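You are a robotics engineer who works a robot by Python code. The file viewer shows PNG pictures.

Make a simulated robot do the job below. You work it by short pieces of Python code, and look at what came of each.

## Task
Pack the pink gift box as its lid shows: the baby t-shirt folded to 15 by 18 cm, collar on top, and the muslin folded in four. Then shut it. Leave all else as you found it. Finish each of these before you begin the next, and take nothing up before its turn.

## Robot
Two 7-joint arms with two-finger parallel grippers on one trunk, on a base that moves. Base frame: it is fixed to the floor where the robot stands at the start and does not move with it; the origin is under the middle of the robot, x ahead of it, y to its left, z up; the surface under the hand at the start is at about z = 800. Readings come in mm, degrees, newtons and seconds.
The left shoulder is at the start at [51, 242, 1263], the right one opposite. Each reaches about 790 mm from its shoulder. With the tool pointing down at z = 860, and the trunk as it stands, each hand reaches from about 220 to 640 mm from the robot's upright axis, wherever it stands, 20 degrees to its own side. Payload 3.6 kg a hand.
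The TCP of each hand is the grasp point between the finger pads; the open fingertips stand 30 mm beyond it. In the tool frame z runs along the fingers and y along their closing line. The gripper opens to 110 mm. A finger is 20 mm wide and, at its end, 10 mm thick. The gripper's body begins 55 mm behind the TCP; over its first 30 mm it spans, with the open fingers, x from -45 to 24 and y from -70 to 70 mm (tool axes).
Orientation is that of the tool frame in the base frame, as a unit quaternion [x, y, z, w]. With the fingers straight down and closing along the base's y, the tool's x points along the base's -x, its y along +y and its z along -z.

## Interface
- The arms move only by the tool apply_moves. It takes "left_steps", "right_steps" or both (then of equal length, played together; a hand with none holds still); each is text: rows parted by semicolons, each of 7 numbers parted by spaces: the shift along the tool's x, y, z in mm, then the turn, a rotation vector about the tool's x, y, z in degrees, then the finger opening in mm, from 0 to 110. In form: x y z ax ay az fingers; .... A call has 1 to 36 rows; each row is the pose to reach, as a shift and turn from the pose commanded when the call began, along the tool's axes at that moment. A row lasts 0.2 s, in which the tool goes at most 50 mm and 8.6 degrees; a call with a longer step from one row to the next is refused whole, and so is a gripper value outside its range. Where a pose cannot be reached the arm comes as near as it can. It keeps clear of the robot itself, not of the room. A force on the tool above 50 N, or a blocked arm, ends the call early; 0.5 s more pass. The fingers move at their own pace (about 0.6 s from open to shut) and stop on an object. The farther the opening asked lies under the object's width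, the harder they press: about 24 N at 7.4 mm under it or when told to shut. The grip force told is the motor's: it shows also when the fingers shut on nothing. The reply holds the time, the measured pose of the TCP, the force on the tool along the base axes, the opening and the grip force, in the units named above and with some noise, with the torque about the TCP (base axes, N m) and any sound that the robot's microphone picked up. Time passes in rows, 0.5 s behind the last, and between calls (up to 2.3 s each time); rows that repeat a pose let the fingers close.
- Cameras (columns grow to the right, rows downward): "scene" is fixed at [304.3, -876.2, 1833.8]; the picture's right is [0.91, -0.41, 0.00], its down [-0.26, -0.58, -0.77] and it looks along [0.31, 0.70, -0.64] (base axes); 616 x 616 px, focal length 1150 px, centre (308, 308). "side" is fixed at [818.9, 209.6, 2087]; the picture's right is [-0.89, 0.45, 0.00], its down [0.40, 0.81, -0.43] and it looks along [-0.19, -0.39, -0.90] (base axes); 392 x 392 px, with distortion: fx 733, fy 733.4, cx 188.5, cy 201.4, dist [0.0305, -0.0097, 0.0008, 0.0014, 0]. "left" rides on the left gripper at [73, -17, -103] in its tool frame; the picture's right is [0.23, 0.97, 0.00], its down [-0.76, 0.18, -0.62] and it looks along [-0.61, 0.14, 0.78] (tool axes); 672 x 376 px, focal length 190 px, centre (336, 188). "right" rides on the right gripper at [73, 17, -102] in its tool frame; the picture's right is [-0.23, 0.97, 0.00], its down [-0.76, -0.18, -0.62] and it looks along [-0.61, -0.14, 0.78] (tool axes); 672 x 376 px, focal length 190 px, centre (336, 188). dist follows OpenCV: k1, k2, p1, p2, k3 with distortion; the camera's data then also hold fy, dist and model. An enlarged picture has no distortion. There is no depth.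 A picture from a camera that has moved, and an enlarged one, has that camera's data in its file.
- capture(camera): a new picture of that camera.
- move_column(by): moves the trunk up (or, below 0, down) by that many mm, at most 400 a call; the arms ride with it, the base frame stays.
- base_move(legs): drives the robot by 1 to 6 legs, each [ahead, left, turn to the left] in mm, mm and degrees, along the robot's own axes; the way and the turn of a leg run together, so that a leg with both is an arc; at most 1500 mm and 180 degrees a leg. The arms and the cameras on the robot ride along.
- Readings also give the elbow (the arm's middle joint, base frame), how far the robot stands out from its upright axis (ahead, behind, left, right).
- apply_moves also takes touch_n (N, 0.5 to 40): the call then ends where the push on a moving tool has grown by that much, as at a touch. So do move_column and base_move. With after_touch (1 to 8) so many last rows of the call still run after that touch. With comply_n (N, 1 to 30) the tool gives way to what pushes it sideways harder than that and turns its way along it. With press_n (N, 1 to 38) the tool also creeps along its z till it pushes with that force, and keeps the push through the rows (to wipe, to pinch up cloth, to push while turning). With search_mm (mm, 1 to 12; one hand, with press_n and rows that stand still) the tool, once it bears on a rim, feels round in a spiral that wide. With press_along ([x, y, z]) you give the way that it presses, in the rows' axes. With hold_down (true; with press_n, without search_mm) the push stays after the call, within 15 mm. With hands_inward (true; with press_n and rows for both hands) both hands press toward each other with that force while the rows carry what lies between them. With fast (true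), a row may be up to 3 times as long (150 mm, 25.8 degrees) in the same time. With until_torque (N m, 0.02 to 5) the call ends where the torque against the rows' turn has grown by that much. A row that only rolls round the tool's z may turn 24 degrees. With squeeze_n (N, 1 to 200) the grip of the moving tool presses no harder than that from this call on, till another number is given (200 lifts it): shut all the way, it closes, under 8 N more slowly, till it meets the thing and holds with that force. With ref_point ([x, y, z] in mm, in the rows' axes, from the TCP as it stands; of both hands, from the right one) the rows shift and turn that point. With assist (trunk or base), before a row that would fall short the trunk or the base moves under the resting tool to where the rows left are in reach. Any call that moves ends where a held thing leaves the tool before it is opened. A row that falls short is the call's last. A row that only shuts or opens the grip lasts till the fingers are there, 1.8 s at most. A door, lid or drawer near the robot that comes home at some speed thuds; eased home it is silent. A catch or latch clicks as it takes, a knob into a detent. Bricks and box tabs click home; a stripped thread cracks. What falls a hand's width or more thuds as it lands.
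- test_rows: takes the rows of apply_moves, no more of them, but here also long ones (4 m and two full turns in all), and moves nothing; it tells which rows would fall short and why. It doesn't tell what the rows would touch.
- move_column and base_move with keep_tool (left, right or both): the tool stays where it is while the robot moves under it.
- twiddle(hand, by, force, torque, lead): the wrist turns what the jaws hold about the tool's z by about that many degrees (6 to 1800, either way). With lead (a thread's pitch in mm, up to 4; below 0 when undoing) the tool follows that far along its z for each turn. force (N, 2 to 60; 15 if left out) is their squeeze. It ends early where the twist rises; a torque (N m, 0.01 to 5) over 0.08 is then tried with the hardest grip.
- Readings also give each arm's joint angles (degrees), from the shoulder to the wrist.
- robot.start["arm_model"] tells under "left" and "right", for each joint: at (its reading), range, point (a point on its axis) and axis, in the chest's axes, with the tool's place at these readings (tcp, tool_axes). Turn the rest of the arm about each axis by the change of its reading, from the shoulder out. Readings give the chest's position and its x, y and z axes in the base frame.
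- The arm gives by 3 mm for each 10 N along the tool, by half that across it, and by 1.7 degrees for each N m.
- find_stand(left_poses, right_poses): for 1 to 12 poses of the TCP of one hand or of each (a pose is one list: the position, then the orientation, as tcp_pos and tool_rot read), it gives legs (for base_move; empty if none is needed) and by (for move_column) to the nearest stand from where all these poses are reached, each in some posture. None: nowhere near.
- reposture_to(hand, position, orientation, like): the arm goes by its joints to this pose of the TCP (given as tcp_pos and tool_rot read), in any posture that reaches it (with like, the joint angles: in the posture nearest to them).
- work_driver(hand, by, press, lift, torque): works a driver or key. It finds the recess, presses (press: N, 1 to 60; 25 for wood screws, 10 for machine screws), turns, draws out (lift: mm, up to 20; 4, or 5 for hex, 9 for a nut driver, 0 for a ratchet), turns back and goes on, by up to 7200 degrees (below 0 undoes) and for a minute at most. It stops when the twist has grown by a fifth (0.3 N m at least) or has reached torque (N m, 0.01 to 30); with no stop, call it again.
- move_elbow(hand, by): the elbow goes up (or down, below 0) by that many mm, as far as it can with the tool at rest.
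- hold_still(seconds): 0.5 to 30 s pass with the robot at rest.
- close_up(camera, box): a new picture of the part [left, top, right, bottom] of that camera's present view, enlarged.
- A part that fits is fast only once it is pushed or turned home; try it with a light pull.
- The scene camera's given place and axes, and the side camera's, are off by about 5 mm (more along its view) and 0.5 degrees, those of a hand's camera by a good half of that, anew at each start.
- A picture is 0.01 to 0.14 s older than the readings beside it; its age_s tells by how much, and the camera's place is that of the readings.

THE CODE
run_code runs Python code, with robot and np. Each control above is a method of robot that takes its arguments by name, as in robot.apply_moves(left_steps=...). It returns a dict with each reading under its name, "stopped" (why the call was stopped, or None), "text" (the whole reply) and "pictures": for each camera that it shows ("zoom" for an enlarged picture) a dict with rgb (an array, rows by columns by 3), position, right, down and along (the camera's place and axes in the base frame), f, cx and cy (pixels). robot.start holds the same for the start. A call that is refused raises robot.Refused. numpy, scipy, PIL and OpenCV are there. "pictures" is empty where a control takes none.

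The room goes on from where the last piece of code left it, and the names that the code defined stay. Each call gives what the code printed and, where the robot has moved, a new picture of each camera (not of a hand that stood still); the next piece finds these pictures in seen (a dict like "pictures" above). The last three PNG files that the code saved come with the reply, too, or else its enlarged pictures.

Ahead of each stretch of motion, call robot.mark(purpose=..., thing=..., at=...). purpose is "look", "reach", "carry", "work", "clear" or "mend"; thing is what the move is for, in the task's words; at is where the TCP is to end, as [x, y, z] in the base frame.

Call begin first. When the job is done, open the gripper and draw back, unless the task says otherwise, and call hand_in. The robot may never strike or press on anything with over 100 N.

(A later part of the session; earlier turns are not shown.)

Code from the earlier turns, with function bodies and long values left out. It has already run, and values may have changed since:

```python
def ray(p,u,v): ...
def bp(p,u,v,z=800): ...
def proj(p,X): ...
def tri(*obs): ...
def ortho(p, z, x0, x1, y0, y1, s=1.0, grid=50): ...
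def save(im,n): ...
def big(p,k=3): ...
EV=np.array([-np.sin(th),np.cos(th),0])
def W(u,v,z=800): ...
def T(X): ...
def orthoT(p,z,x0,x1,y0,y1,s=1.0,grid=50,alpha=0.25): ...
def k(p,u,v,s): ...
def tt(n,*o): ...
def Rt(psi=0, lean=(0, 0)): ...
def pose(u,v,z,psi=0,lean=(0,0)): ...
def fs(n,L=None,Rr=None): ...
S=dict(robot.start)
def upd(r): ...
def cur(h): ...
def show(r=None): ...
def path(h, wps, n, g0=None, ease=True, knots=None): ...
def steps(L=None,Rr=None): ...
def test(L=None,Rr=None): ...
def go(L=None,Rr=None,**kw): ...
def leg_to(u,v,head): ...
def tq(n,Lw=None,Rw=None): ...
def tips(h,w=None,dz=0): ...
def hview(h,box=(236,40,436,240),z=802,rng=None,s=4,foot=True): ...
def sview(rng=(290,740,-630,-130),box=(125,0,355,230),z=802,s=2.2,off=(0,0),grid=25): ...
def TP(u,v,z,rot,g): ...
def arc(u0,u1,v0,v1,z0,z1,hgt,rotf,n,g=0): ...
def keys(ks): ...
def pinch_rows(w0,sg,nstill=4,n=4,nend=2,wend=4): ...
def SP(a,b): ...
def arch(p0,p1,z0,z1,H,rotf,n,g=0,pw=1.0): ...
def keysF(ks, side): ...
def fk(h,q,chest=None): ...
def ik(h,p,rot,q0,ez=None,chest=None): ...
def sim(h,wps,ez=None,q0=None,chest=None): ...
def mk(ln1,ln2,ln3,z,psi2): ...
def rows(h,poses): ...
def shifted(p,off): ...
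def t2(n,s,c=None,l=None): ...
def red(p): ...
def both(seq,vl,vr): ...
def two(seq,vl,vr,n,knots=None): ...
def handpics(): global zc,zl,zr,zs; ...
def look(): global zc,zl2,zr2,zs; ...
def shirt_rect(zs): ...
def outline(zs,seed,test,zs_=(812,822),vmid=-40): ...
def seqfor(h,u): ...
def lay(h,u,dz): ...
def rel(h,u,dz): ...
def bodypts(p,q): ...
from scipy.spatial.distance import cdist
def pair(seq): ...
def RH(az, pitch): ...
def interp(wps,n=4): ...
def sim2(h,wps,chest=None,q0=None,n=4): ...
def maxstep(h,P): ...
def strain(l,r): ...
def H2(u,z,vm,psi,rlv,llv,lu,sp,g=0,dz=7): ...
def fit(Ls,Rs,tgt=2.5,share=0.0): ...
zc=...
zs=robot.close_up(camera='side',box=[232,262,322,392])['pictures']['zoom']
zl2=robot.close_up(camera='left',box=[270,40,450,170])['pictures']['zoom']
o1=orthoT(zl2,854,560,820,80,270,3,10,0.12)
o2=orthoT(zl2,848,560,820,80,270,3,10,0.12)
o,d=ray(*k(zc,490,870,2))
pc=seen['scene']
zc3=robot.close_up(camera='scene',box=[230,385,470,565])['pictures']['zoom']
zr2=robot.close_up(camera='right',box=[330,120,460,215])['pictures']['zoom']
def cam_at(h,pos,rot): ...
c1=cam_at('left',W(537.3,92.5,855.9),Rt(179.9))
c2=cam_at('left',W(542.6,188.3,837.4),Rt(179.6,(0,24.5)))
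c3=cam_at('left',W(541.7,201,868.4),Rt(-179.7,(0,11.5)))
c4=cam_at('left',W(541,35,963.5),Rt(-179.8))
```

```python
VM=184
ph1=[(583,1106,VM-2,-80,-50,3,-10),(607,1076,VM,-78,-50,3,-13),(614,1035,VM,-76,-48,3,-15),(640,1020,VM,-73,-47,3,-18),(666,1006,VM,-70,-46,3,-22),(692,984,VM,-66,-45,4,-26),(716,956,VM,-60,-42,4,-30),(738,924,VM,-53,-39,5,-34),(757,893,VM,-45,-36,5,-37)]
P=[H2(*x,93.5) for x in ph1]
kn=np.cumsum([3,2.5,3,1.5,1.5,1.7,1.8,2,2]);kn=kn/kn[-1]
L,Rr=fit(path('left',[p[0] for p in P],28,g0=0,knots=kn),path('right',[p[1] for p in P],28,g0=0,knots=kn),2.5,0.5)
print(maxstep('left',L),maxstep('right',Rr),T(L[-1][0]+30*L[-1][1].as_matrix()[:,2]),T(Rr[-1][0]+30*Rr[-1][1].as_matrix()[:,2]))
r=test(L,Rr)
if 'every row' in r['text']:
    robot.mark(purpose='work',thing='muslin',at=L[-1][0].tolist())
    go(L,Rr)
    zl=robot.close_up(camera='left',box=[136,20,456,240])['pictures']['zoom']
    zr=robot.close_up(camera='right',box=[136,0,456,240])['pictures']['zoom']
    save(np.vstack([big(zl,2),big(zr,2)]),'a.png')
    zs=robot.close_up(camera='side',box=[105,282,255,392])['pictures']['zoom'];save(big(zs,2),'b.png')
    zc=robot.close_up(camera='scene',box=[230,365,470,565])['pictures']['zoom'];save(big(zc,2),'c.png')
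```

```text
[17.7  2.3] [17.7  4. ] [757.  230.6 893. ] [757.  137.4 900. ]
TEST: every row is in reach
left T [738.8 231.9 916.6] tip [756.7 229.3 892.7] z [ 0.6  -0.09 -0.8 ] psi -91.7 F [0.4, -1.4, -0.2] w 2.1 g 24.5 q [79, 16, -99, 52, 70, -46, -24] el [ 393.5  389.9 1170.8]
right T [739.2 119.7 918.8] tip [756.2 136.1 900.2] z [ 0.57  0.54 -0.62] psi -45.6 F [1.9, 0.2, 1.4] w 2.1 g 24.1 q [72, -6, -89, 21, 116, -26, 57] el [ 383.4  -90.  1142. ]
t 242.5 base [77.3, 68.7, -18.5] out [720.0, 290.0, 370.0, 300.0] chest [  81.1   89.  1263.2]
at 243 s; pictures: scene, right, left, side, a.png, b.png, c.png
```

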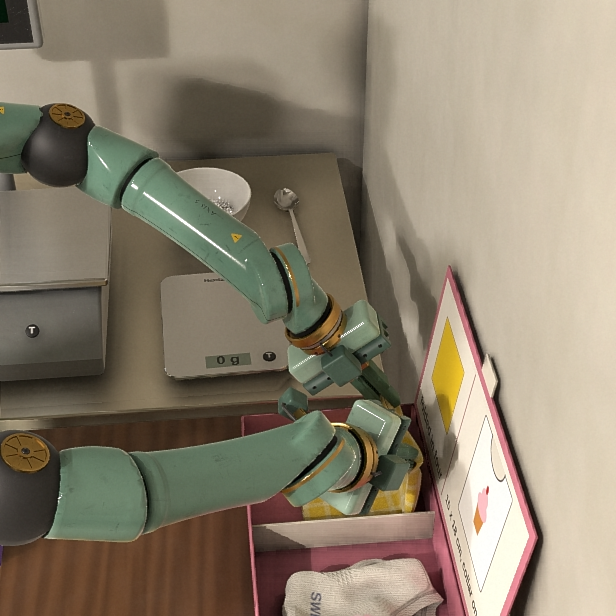

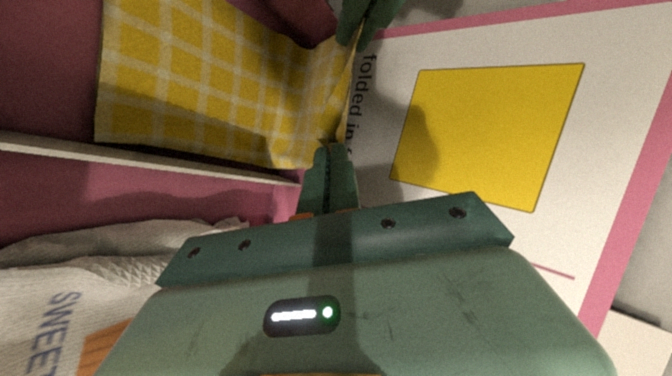

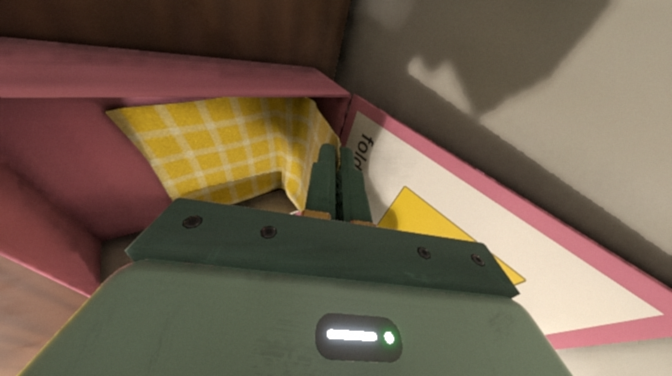

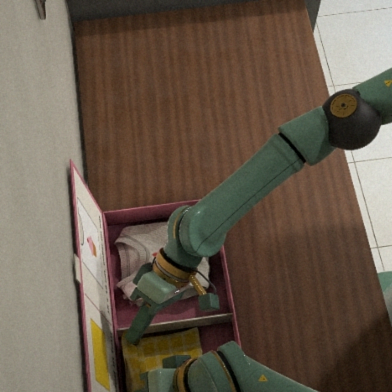

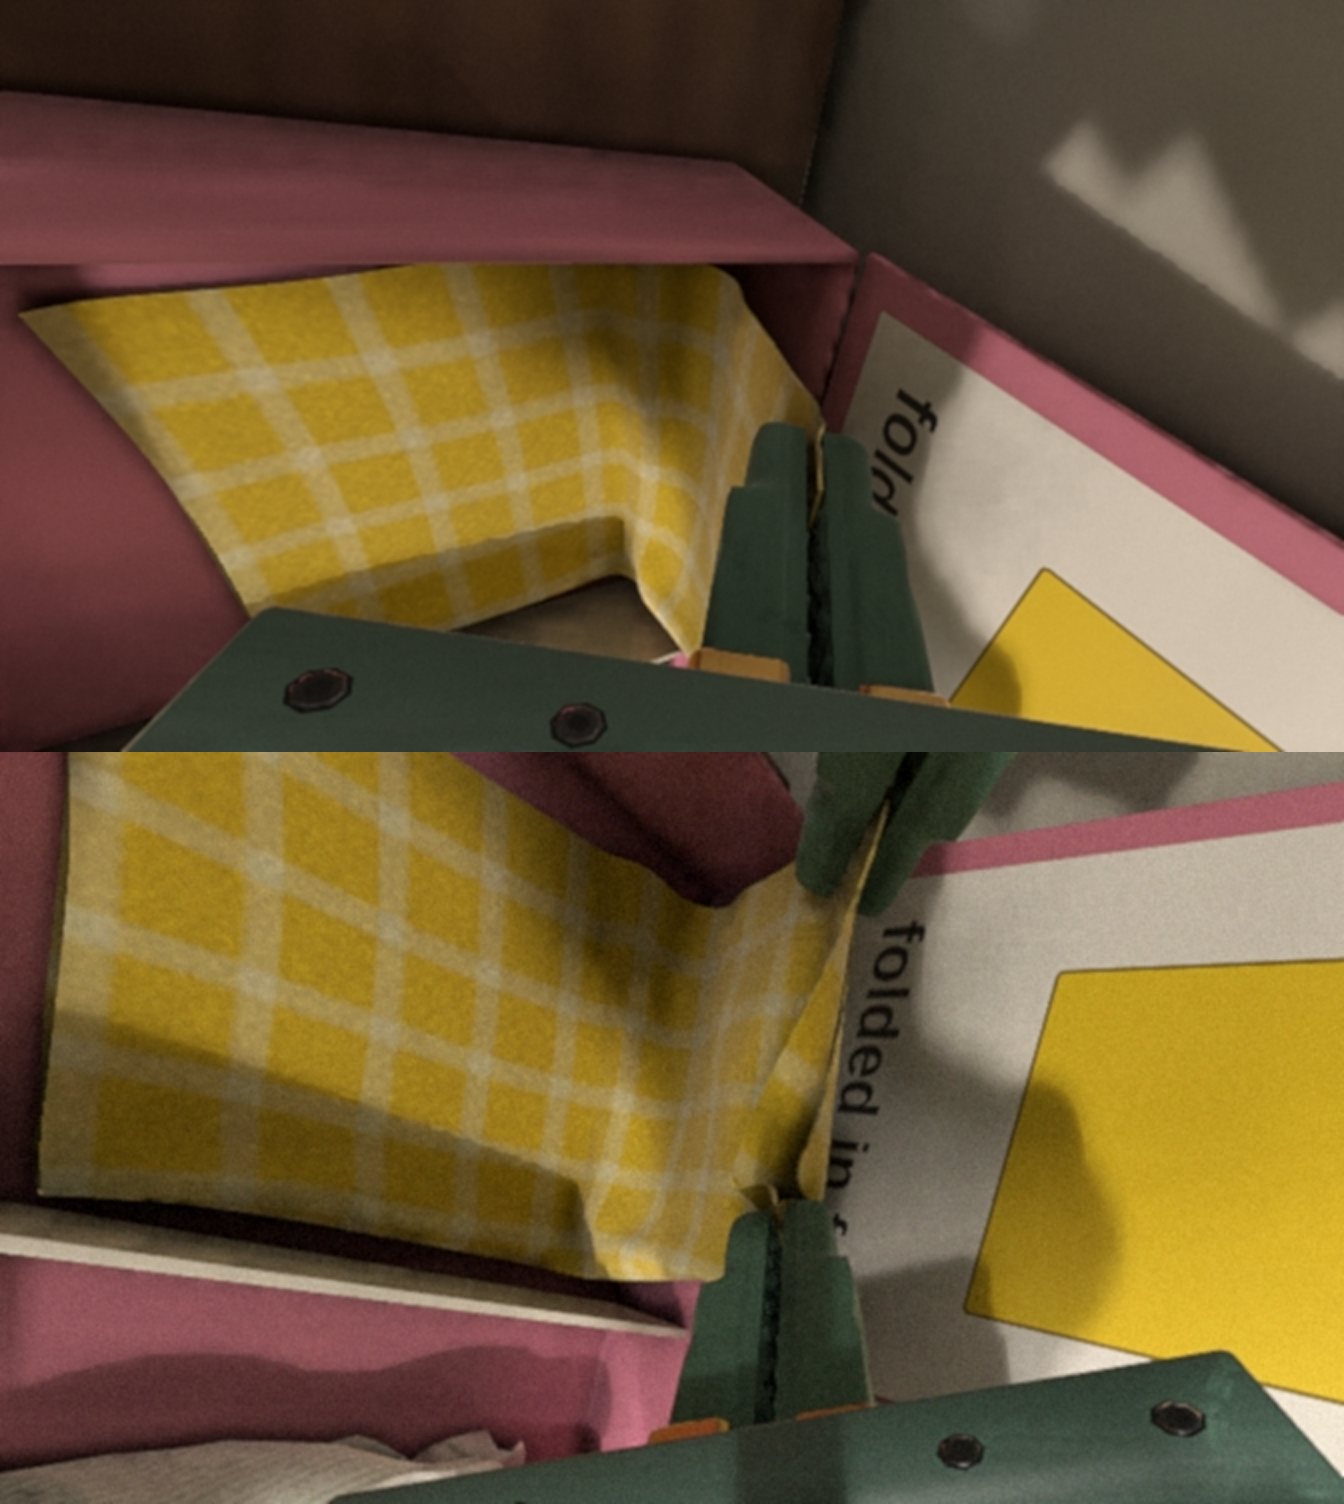

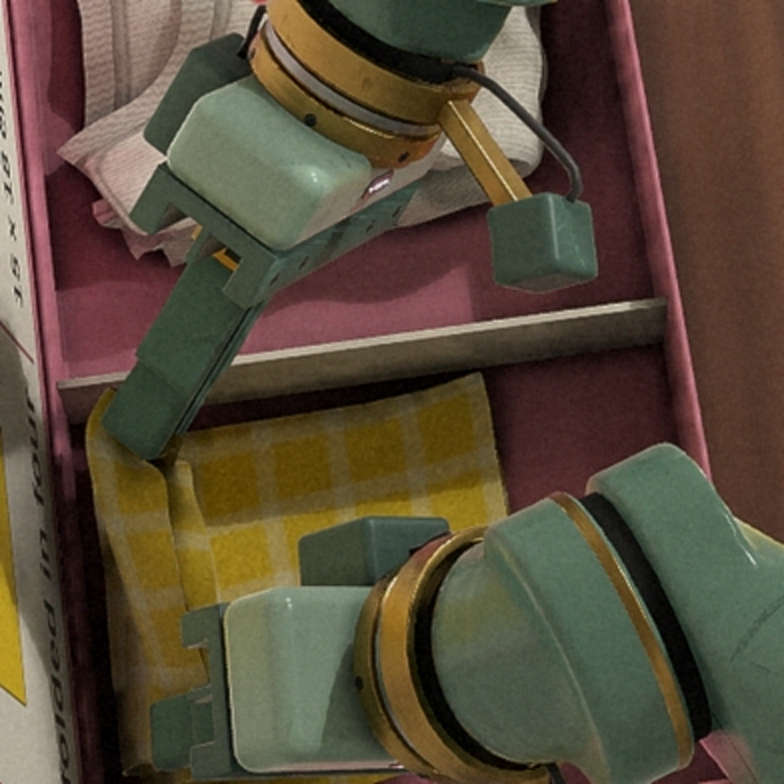

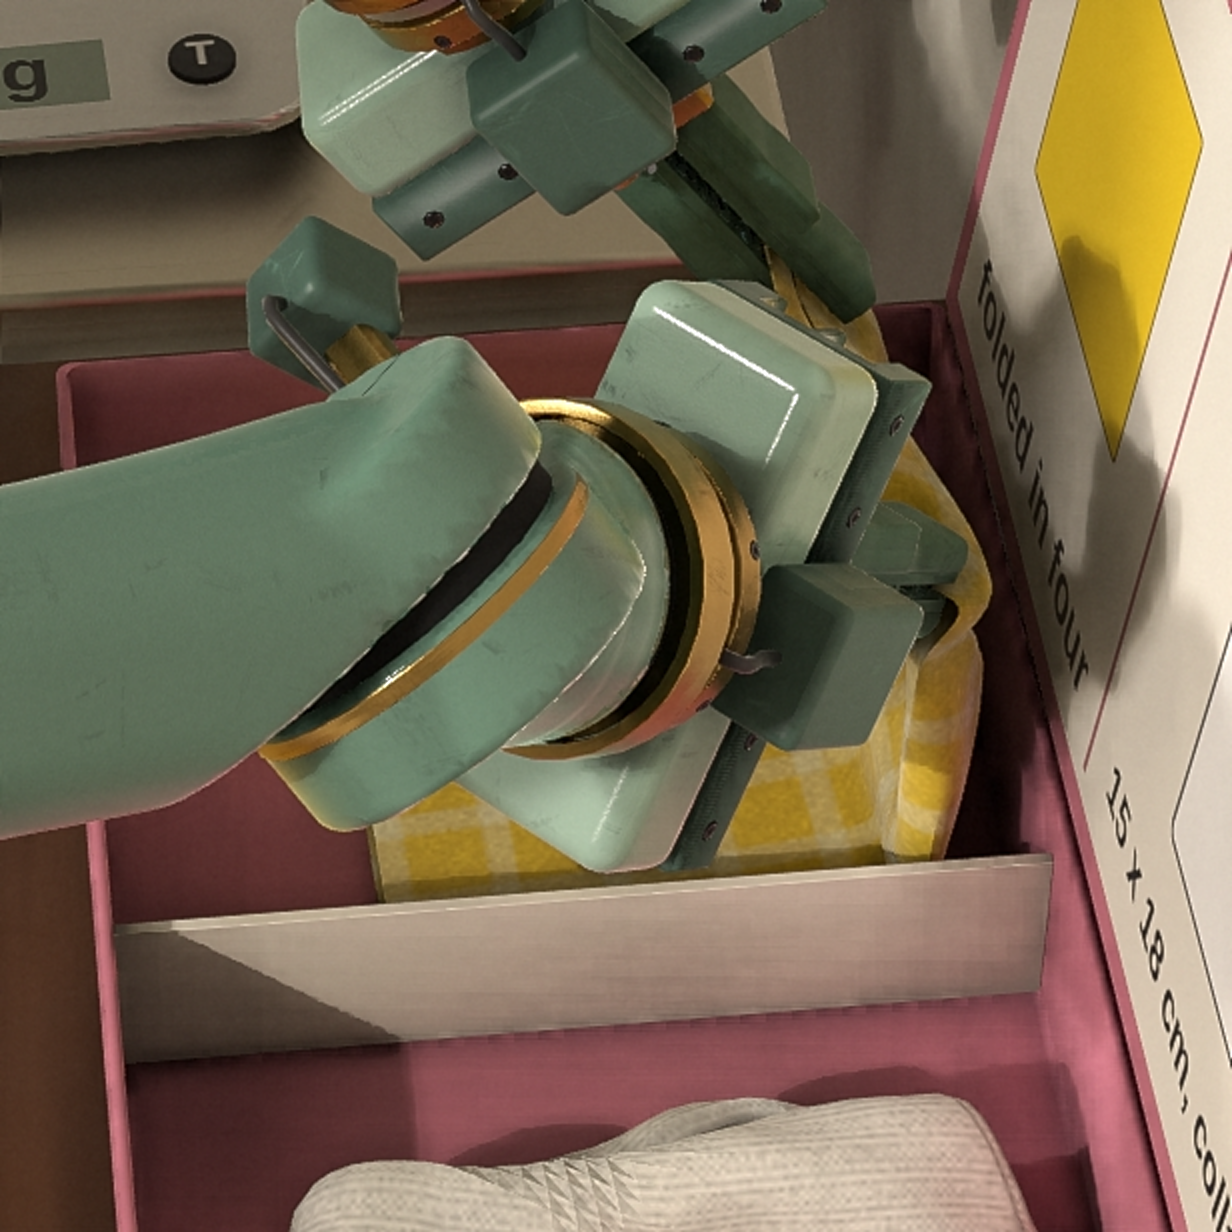

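```python
o1=orthoT(seen['left'],807,580,800,90,270,3.5,10,0.12);o2=orthoT(seen['right'],807,580,800,90,270,3.5,10,0.12)
save(np.hstack([o1,o2]),'a.png')
tt('fold-side end corner',k(zr,40,1195-752,2),k(zs,483,374,2))
print(T(bp(*k(zl,20,314,2),806)),T(bp(*k(zr,40,1195-752,2),808)))
zr3=robot.close_up(camera='right',box=[80,0,200,160])['pictures']['zoom'];save(big(zr3,2),'b.png')
zl3=robot.close_up(camera='left',box=[90,85,240,205])['pictures']['zoom'];save(big(zl3,2),'c.png')
```

```text
fold-side end corner [642.9 106.5 836.3] [1.9, 1.9]
[630.  227.8 806. ] [641.8 104.3 808. ]
at 243 s; pictures: a.png, b.png, c.png
```

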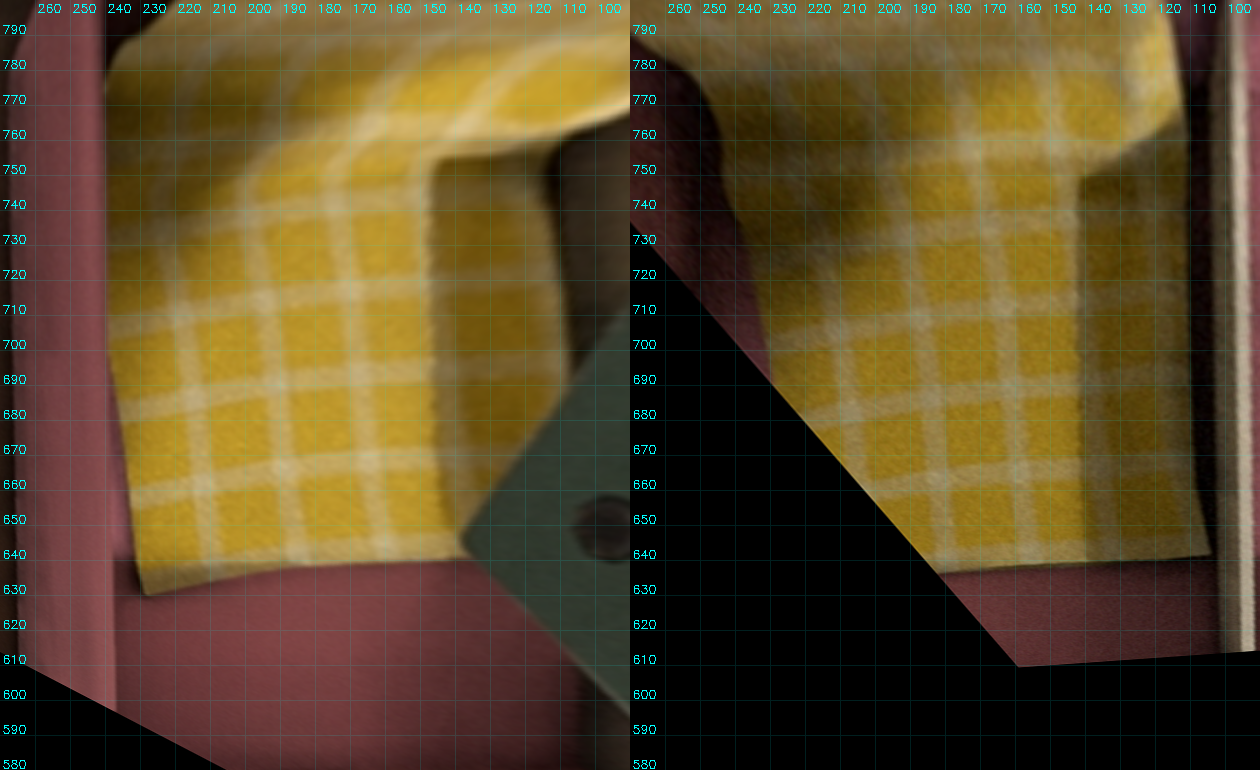

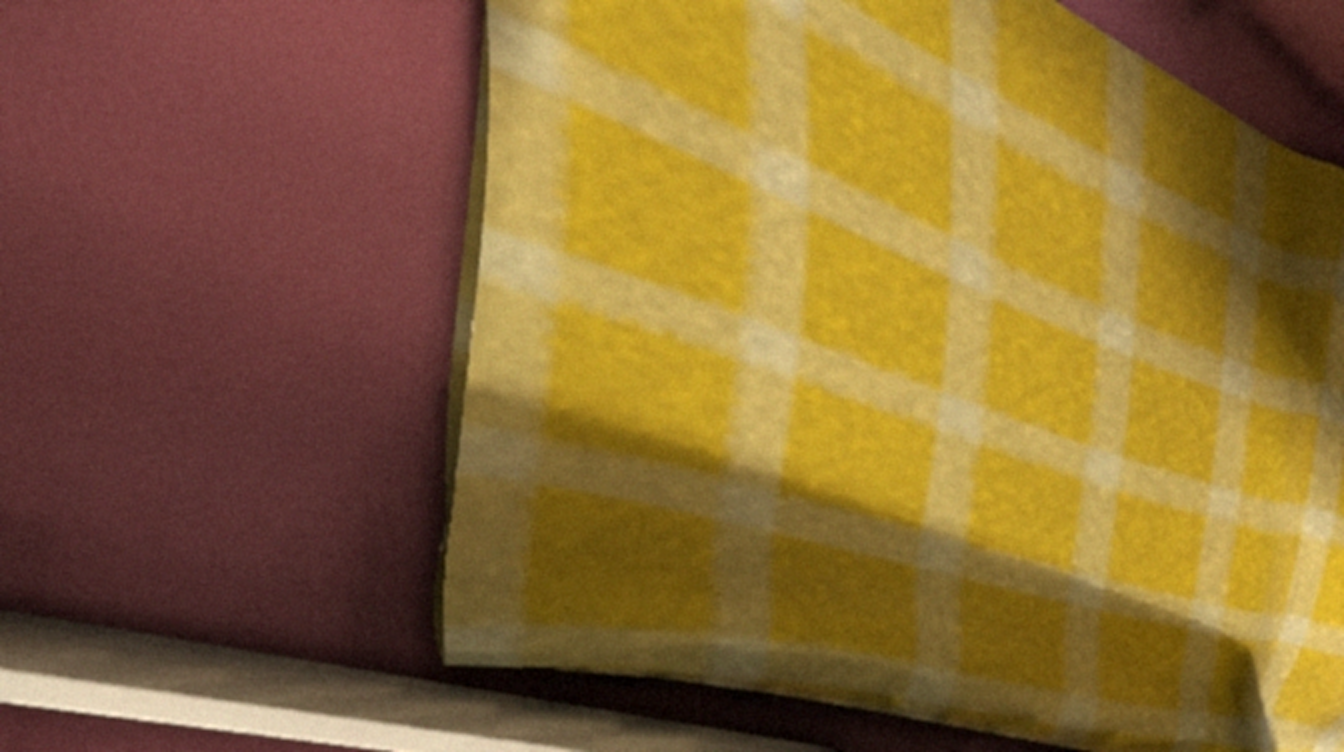

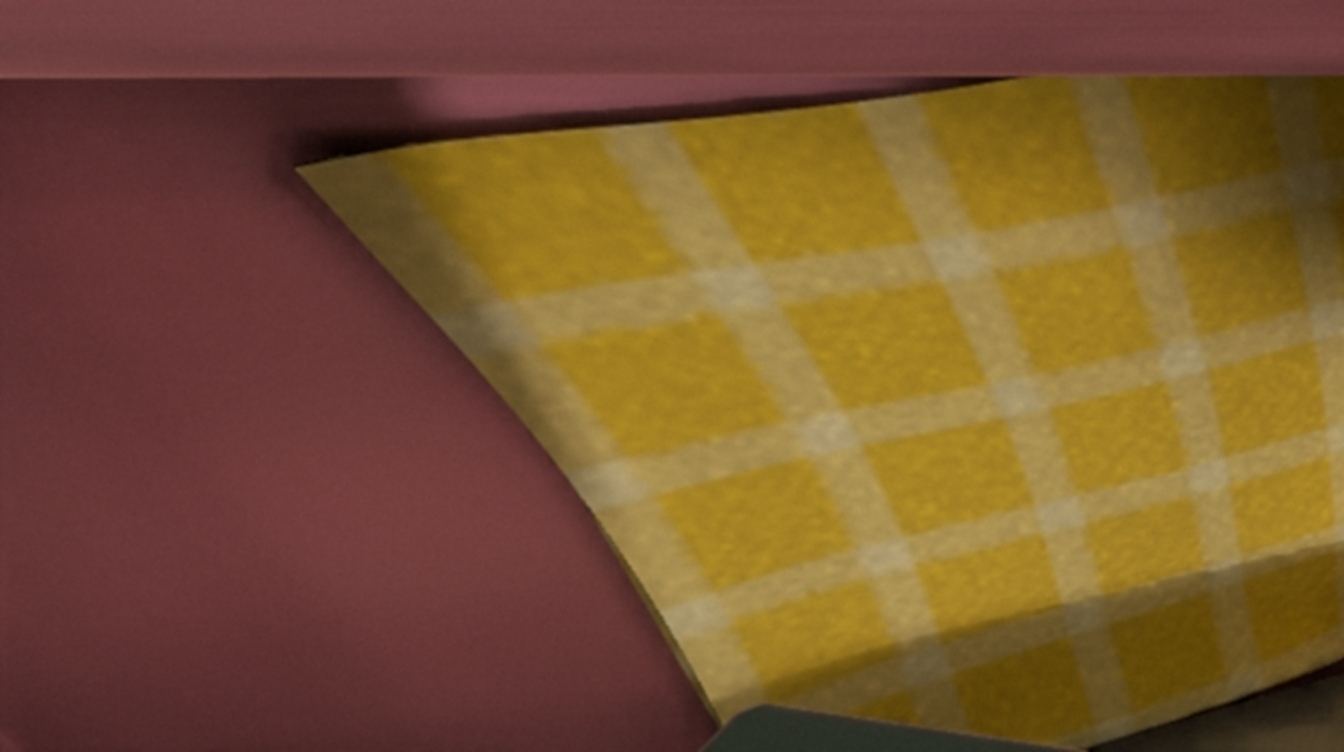

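```python
kl=[(735,228,897,-90,-34,8),(710,225.5,888,-89,-30,12),(688,222.5,868,-88,-26,17),(670,220,844,-87,-22,20),(657,218,821,-86,-20,22)]
kr=[(733,134,902,-35,-34,-28),(709,131,891,-22,-31,-19),(688,127.5,869,-10,-27,-10),(671,125,844,-2,-23,-4),(659,123.5,820,2,-20,-1)]
mk=lambda x,g=0:TP(x[0],x[1],x[2],Rt(x[3],(x[4],x[5])),g)
kn=np.array([1,2,3,4,5])/5
L=path('left',[mk(x) for x in kl],16,g0=0,knots=kn);Rr=path('right',[mk(x) for x in kr],16,g0=0,knots=kn)
print([round(strain(a,b),1) for a,b in zip(L,Rr)])
L,Rr=fit(L,Rr,2.3,0.0)
print(maxstep('left',L),maxstep('right',Rr),T(L[-1][0]+30*L[-1][1].as_matrix()[:,2]),T(Rr[-1][0]+30*Rr[-1][1].as_matrix()[:,2]))
print([round(cdist(bodypts(a[0],a[1]),bodypts(b[0],b[1])).min()) for a,b in zip(L,Rr)])
def lowest(w): 
    P=bodypts(w[0],w[1]);return T(P[P[:,2].argmin()])
print('lowest body points',lowest(L[-1]),lowest(Rr[-1]))
r=test(L,Rr)
q=sim2('right',[cur('right')+(0,)]+Rr[3::4],n=2)
```

```text
[np.float64(2.5), np.float64(2.5), np.float64(2.7), np.float64(2.9), np.float64(2.9), np.float64(2.9), np.float64(3.0), np.float64(3.0), np.float64(3.1), np.float64(3.0), np.float64(2.9), np.float64(4.0), np.float64(4.3), np.float64(4.7), np.float64(4.9), np.float64(5.2)]
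[11.8  2.7] [11.7  6.7] [657.1 215.1 820.9] [659.  123.5 820. ]
[55, 52, 48, 43, 39, 33, 27, 21, 18, 15, 14, 14, 14, 15, 15, 15]
lowest body points [562.7 259.3 863.9] [609.9  51.3 891.3]
TEST: every row is in reach
[756.2 136.1 900.2] [ 72  -7 -88  20 116 -26  56] err 0.0 elbow [ 382.6  -87.3 1141.1]
[733.2 134.  902. ] [  80   -1 -110   40   97  -26   88] err 0.0 elbow [ 399.7 -119.8 1173.7]
[697.9 129.4 881.1] [  85   -5 -119   45   93  -40   90] err 0.0 elbow [ 402.1 -101.5 1192.3]
[670.9 125.  843.8] [  80  -13 -119   33   98  -54   74] err 0.0 elbow [ 385.   -59.5 1168.2]
[659.  123.5 820. ] [  73  -20 -116   16  102  -58   60] err 0.0 elbow [ 359.5  -21.7 1142.8]
at 243 s; pictures: scene, side
```

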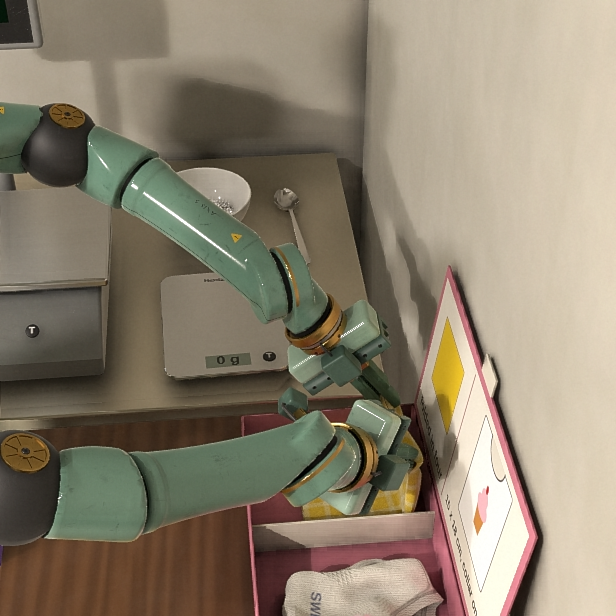

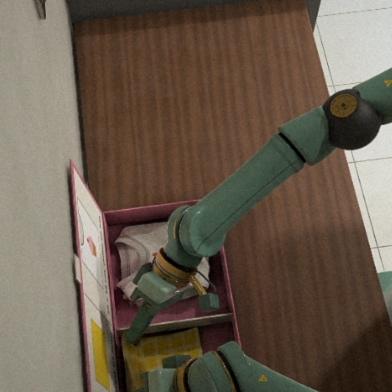

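```python
kl=[(735,228,897,-90,-33,8),(710,225.5,888,-89,-28,12),(688,222.5,868,-88,-23,16),(670,220,844,-87,-19,19),(657,218,821,-86,-16,20)]
kr=[(733,134,902,-35,-34,-28),(709,131,891,-22,-31,-19),(688,127.5,869,-10,-28,-11),(671,125,844,-2,-24,-5),(659,123.5,820,2,-22,-2)]
L=path('left',[mk(x) for x in kl],16,g0=0,knots=kn);Rr=path('right',[mk(x) for x in kr],16,g0=0,knots=kn)
L,Rr=fit(L,Rr,2.5,0.0)
print([round(cdist(bodypts(a[0],a[1]),bodypts(b[0],b[1])).min()) for a,b in zip(L,Rr)],lowest(L[-1]))
r=test(L,Rr)
if 'every row' in r['text']:
    robot.mark(purpose='work',thing='muslin',at=L[-1][0].tolist())
    go(L,Rr)
    zl=robot.close_up(camera='left',box=[216,40,476,240])['pictures']['zoom']
    zr=robot.close_up(camera='right',box=[196,20,476,240])['pictures']['zoom']
    save(np.vstack([big(zl,2),big(zr,2)]),'a.png')
    zs=robot.close_up(camera='side',box=[105,282,255,392])['pictures']['zoom'];save(big(zs,2),'b.png')
    zc=robot.close_up(camera='scene',box=[230,365,470,565])['pictures']['zoom'];save(big(zc,2),'c.png')
```

```text
[55, 52, 48, 43, 39, 33, 27, 22, 17, 16, 14, 14, 14, 15, 15, 15] [566.2 258.9 871.8]
TEST: every row is in reach
left T [649.8 226.3 847.9] tip [658.1 216.2 820.9] z [ 0.28 -0.34 -0.9 ] psi -89.0 F [0.1, -1.2, -0.6] w 2.1 g 23.9 q [70, 23, -93, 57, 98, -49, -41] el [ 370.1  426.3 1136.9]
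right T [647.8 122.8 848.5] tip [659.1 123.7 820.7] z [ 0.38  0.03 -0.93] psi 1.9 F [1.0, 1.0, 1.3] w 1.8 g 24.5 q [76, -15, -121, 28, 99, -54, 69] el [ 373.5  -44.9 1154.1]
t 246.3 base [77.3, 68.7, -18.5] out [640.0, 290.0, 400.0, 310.0] chest [  80.5   89.7 1264.3]
at 246 s; pictures: scene, right, left, side, a.png, b.png, c.png
```

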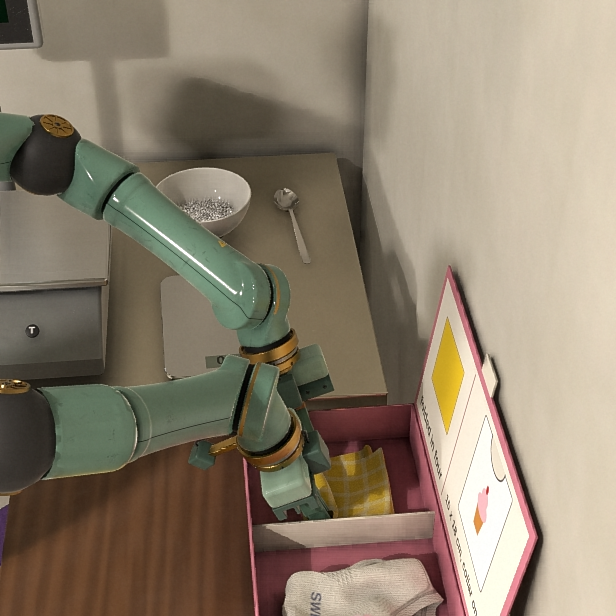

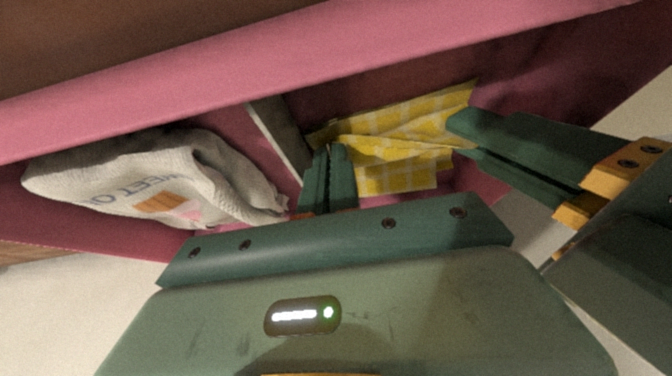

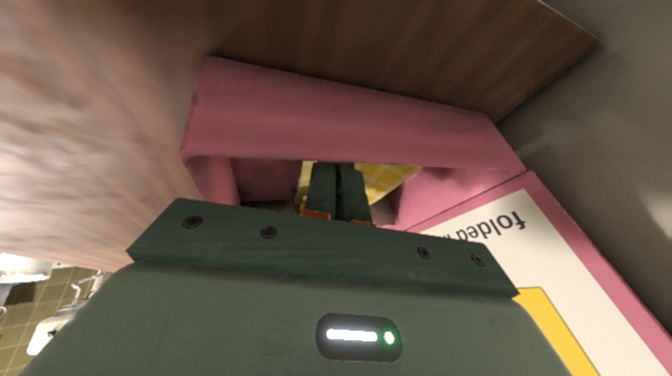

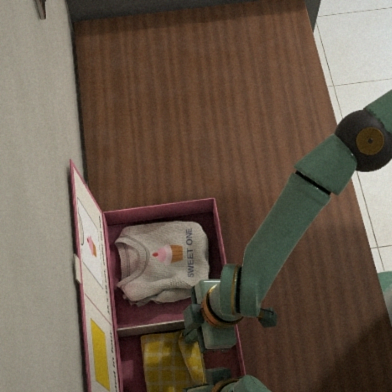

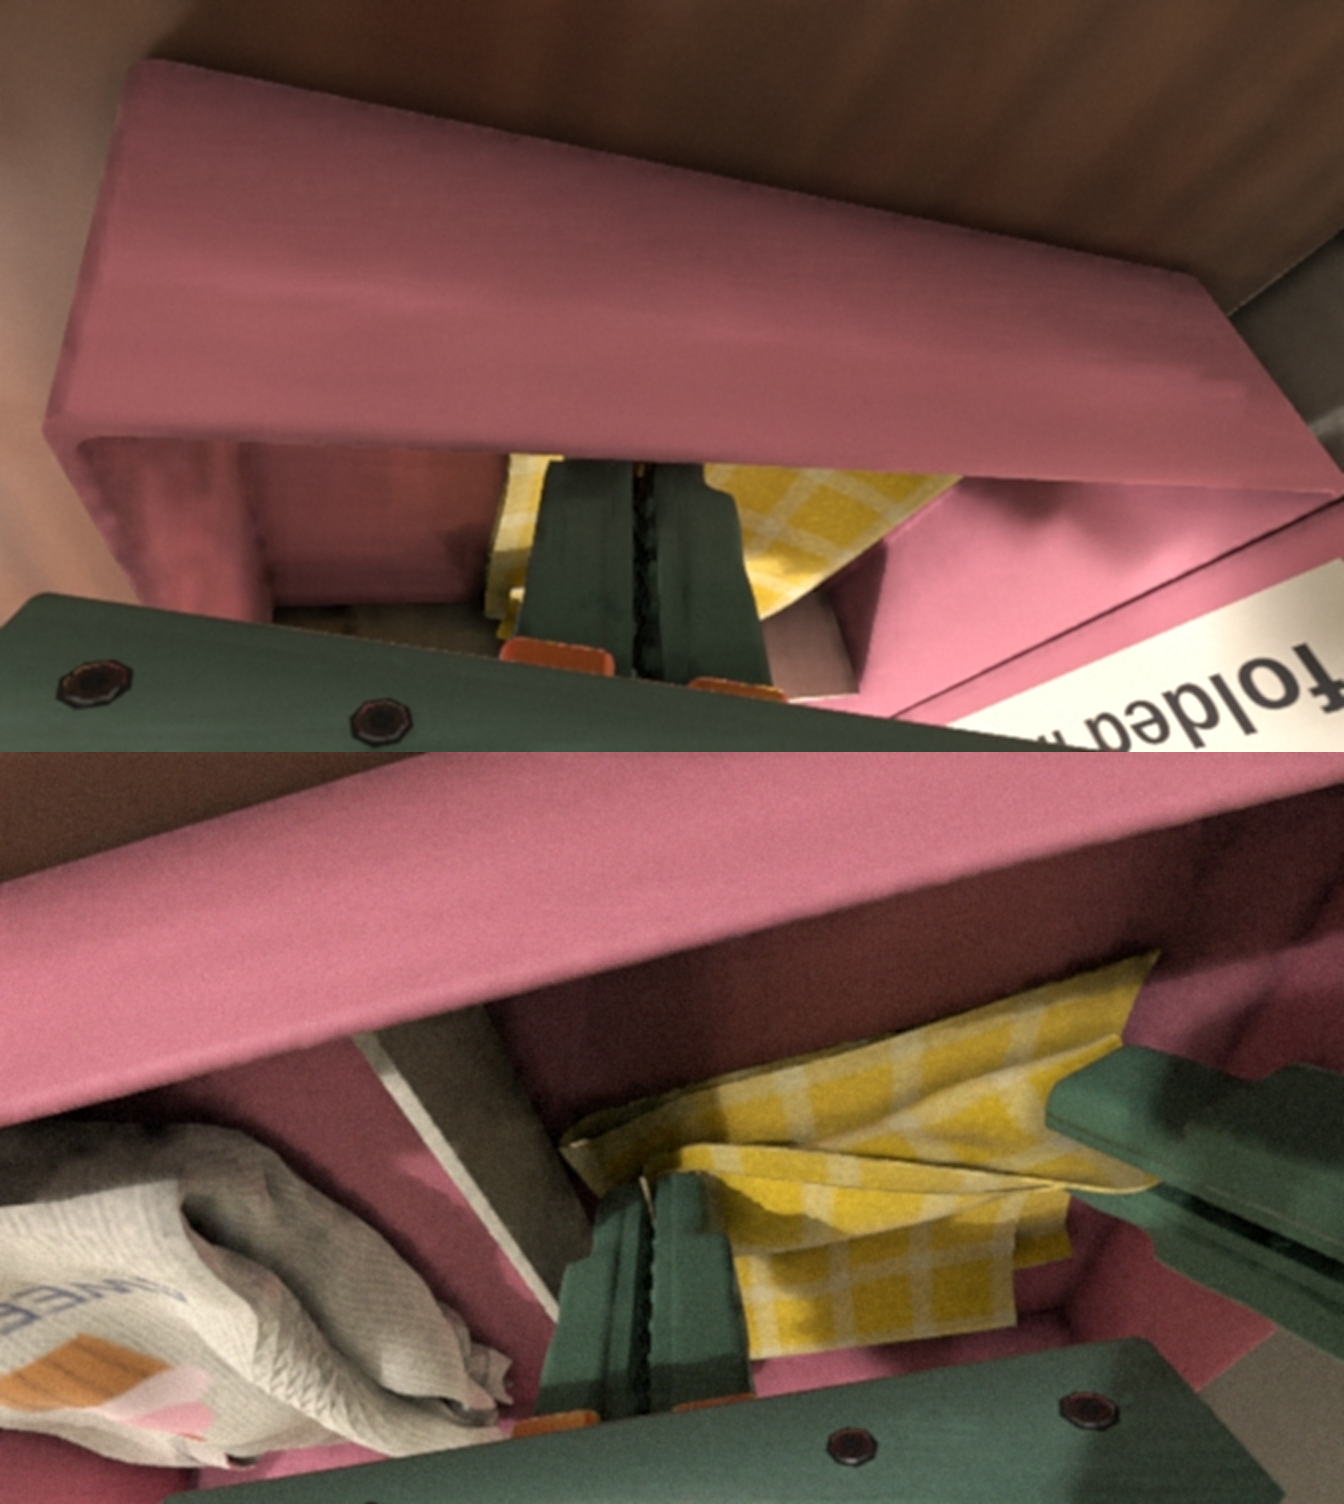

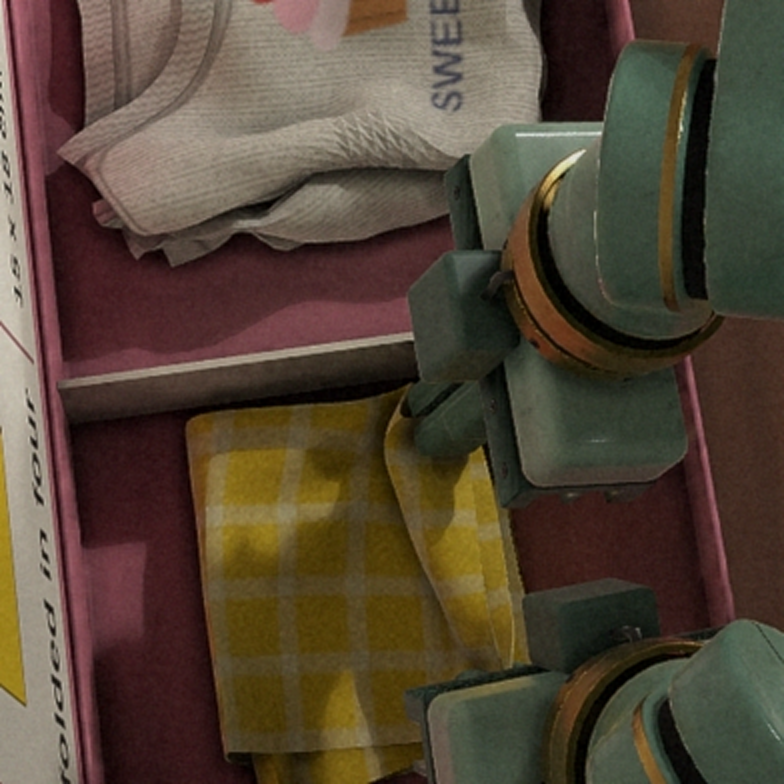

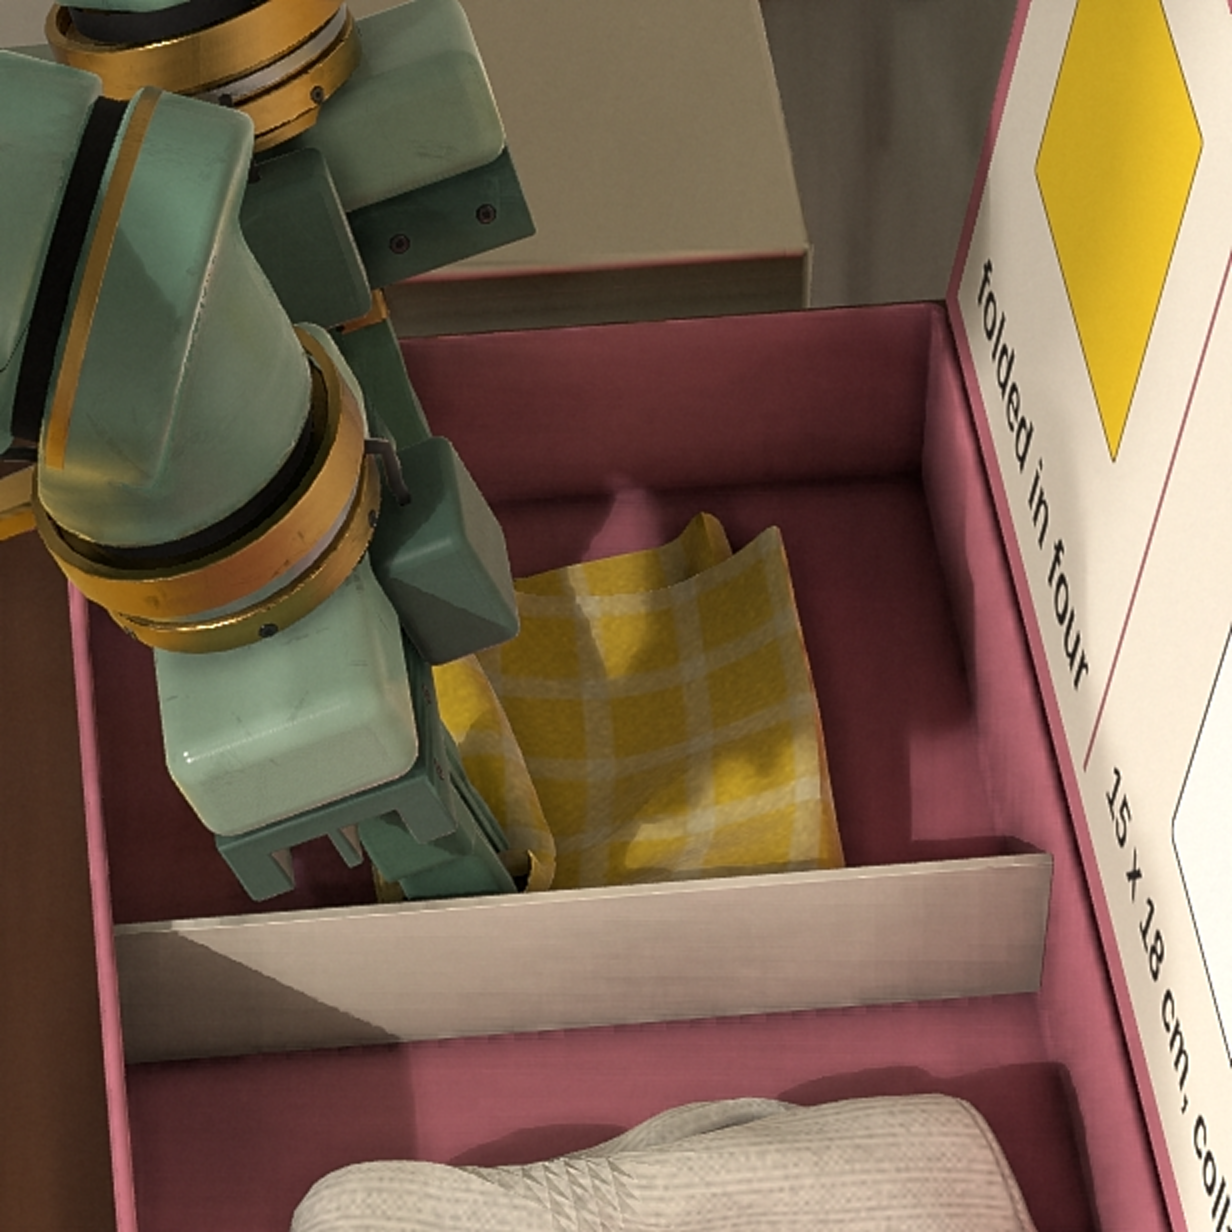

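```python
o1=orthoT(shifted(zs,(0,8)),812,600,790,90,260,4,10,0.12);o2=orthoT(seen['right'],810,600,790,90,260,4,10,0.12)
save(np.hstack([o1,o2]),'a.png')
zr3=robot.close_up(camera='right',box=[295,70,495,200])['pictures']['zoom'];save(big(zr3,2),'b.png')
tt('outer fold corner',k(zr,1016,1325-752,2),k(zc,778,528,2));tt('inner fold corner',k(zr,1070,1258-752,2),k(zc,708,515,2))
tt('outer fold corner',k(zr,1016,1325-752,2),k(shifted(zs,(0,8)),226,755,2))
print('lower corners',T(bp(*k(zr,1160,952-752,2),806)),T(bp(*k(zr,560,1145-752,2),808)))
```

```text
outer fold corner [748.9 221.9 813.8] [5.3, 5.3]
inner fold corner [735.1 240.2 800. ] [5.0, 5.0]
outer fold corner [744.5 223.3 819.7] [0.5, 0.5]
lower corners [626.  221.9 806. ] [640. 103. 808.]
at 246 s; pictures: a.png, b.png
```

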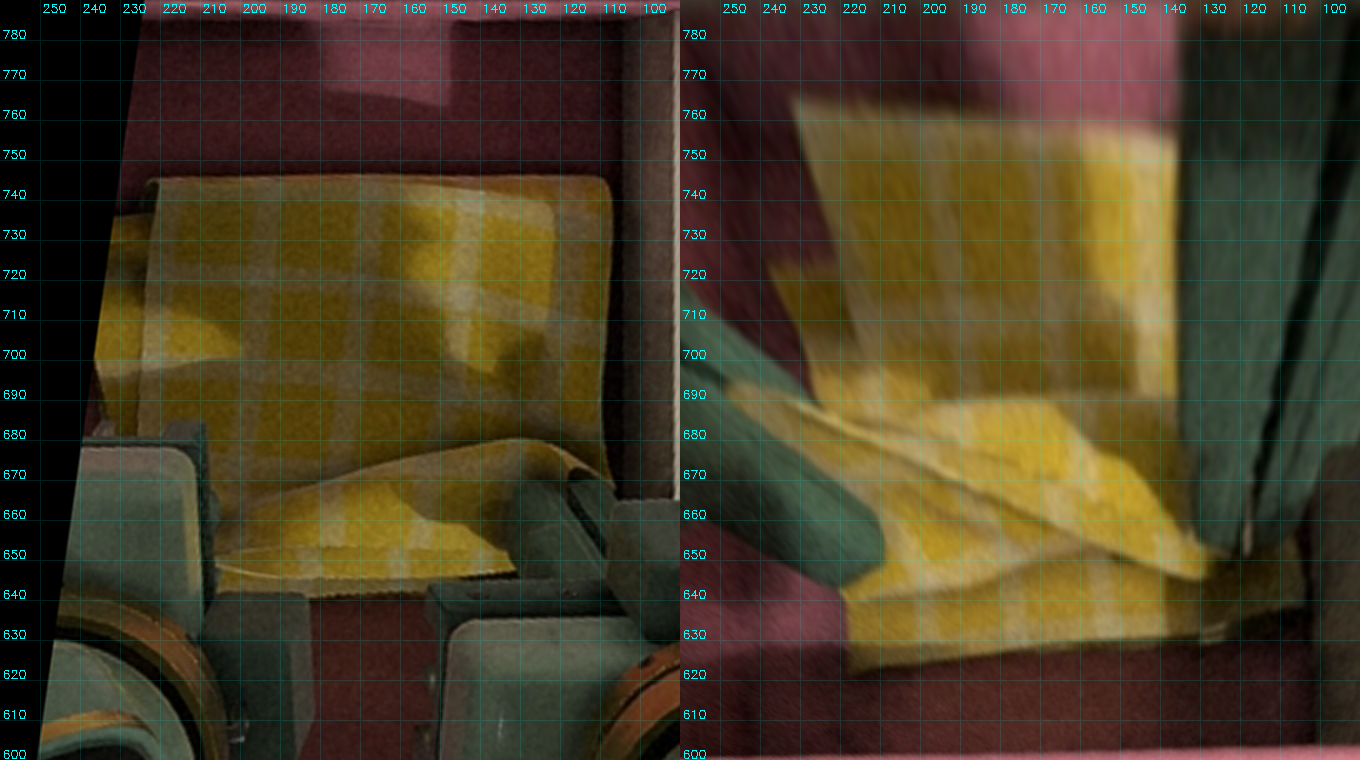

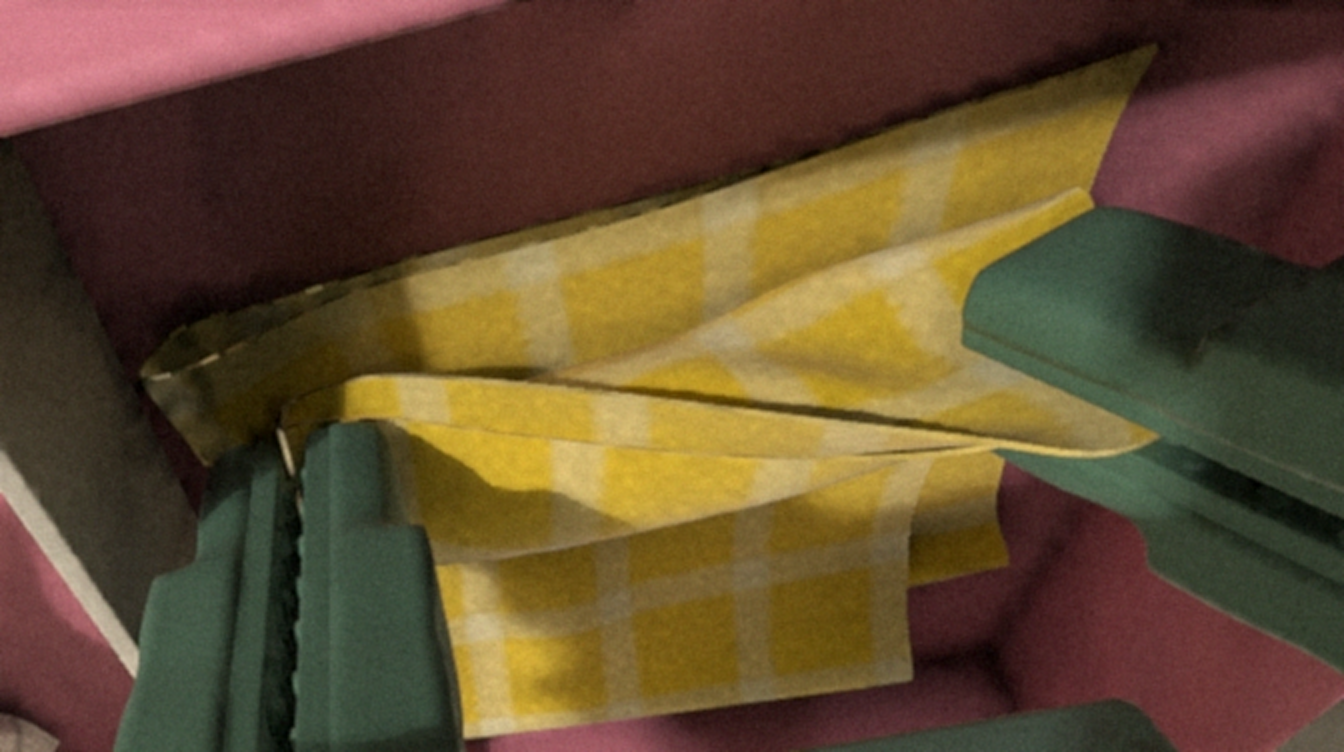

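```python
ul=[(664,219,842,-87,-19,19),(686,222,868,-88,-23,16),(712,225,888,-89,-28,12),(738,227,897,-90,-33,9),(752,227,895,-90,-35,8)]
ur=[(665,125,843,-2,-24,-5),(686,127.5,870,-10,-28,-11),(711,131,891,-20,-31,-18),(737,133,901,-30,-35,-26),(751,134,899,-32,-37,-29)]
dl=[(731,225.5,889,-89,-32,10),(710,223.5,870,-88,-27,14),(690,221.5,851,-87,-22,17),(672,219.5,834,-87,-18,19),(656,218,821,-86,-16,20)]
dr=[(732,132,891,-25,-34,-22),(712,129.5,871,-15,-31,-14),(692,127,851,-6,-28,-8),(674,125,834,-1,-25,-4),(658,123.5,820,2,-22,-2)]
def path_from(h,start,wps,n,knots):
    sv=dict(S);S[h+'_tcp_pos']=start[0];S[h+'_tool_rot']=start[1].as_quat()
    try: return path(h,wps,n,g0=0,knots=knots)
    finally: S.update(sv)
k1=np.cumsum([1,1.4,1.3,1.1,0.7]);k1/=k1[-1]
L1=path('left',[mk(x) for x in ul],11,g0=0,knots=k1);R1=path('right',[mk(x) for x in ur],11,g0=0,knots=k1)
L2=path_from('left',L1[-1],[mk(x) for x in dl],14,kn);R2=path_from('right',R1[-1],[mk(x) for x in dr],14,kn)
L,Rr=fit(L1+L2,R1+R2,2.5,0.0)
print(maxstep('left',L),maxstep('right',Rr),[round(cdist(bodypts(a[0],a[1]),bodypts(b[0],b[1])).min()) for a,b in zip(L,Rr)],min(lowest(x)[2] for x in L))
r=test(L,Rr)
if 'every row' in r['text']:
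    robot.mark(purpose='mend',thing='muslin',at=L[-1][0].tolist())
    go(L,Rr)
    zs=robot.close_up(camera='side',box=[105,282,255,392])['pictures']['zoom']
    o1=orthoT(shifted(zs,(0,8)),812,600,790,90,260,4,10,0.12);o2=orthoT(seen['right'],810,600,790,90,260,4,10,0.12)
    save(np.hstack([o1,o2]),'a.png')
    zr3=robot.close_up(camera='right',box=[295,70,495,200])['pictures']['zoom'];save(big(zr3,2),'b.png')
    zc=robot.close_up(camera='scene',box=[280,410,420,550])['pictures']['zoom'];save(big(zc,2),'c.png')
```

```text
[15.4  3.3] [15.4  7.6] [14, 13, 14, 16, 17, 22, 26, 33, 39, 41, 43, 41, 38, 33, 28, 23, 18, 15, 14, 13, 14, 15, 15, 15, 15] 871.8
TEST: every row is in reach
left T [647.8 225.7 847.1] tip [655.9 215.5 820.1] z [ 0.27 -0.34 -0.9 ] psi -88.8 F [-0.2, -1.4, -0.7] w 2.1 g 23.8 q [70, 23, -94, 57, 100, -49, -41] el [ 369.7  426.3 1138. ]
right T [647.7 121.8 847.8] tip [658.8 122.8 820. ] z [ 0.37  0.03 -0.93] psi 1.4 F [1.2, 1.1, 1.3] w 1.8 g 24.1 q [75, -15, -118, 28, 97, -55, 69] el [ 373.2  -47.  1151.9]
t 251.8 base [77.3, 68.7, -18.5] out [640.0, 290.0, 400.0, 310.0] chest [  80.4   89.6 1264.8]
at 252 s; pictures: scene, side, a.png, b.png, c.png
```

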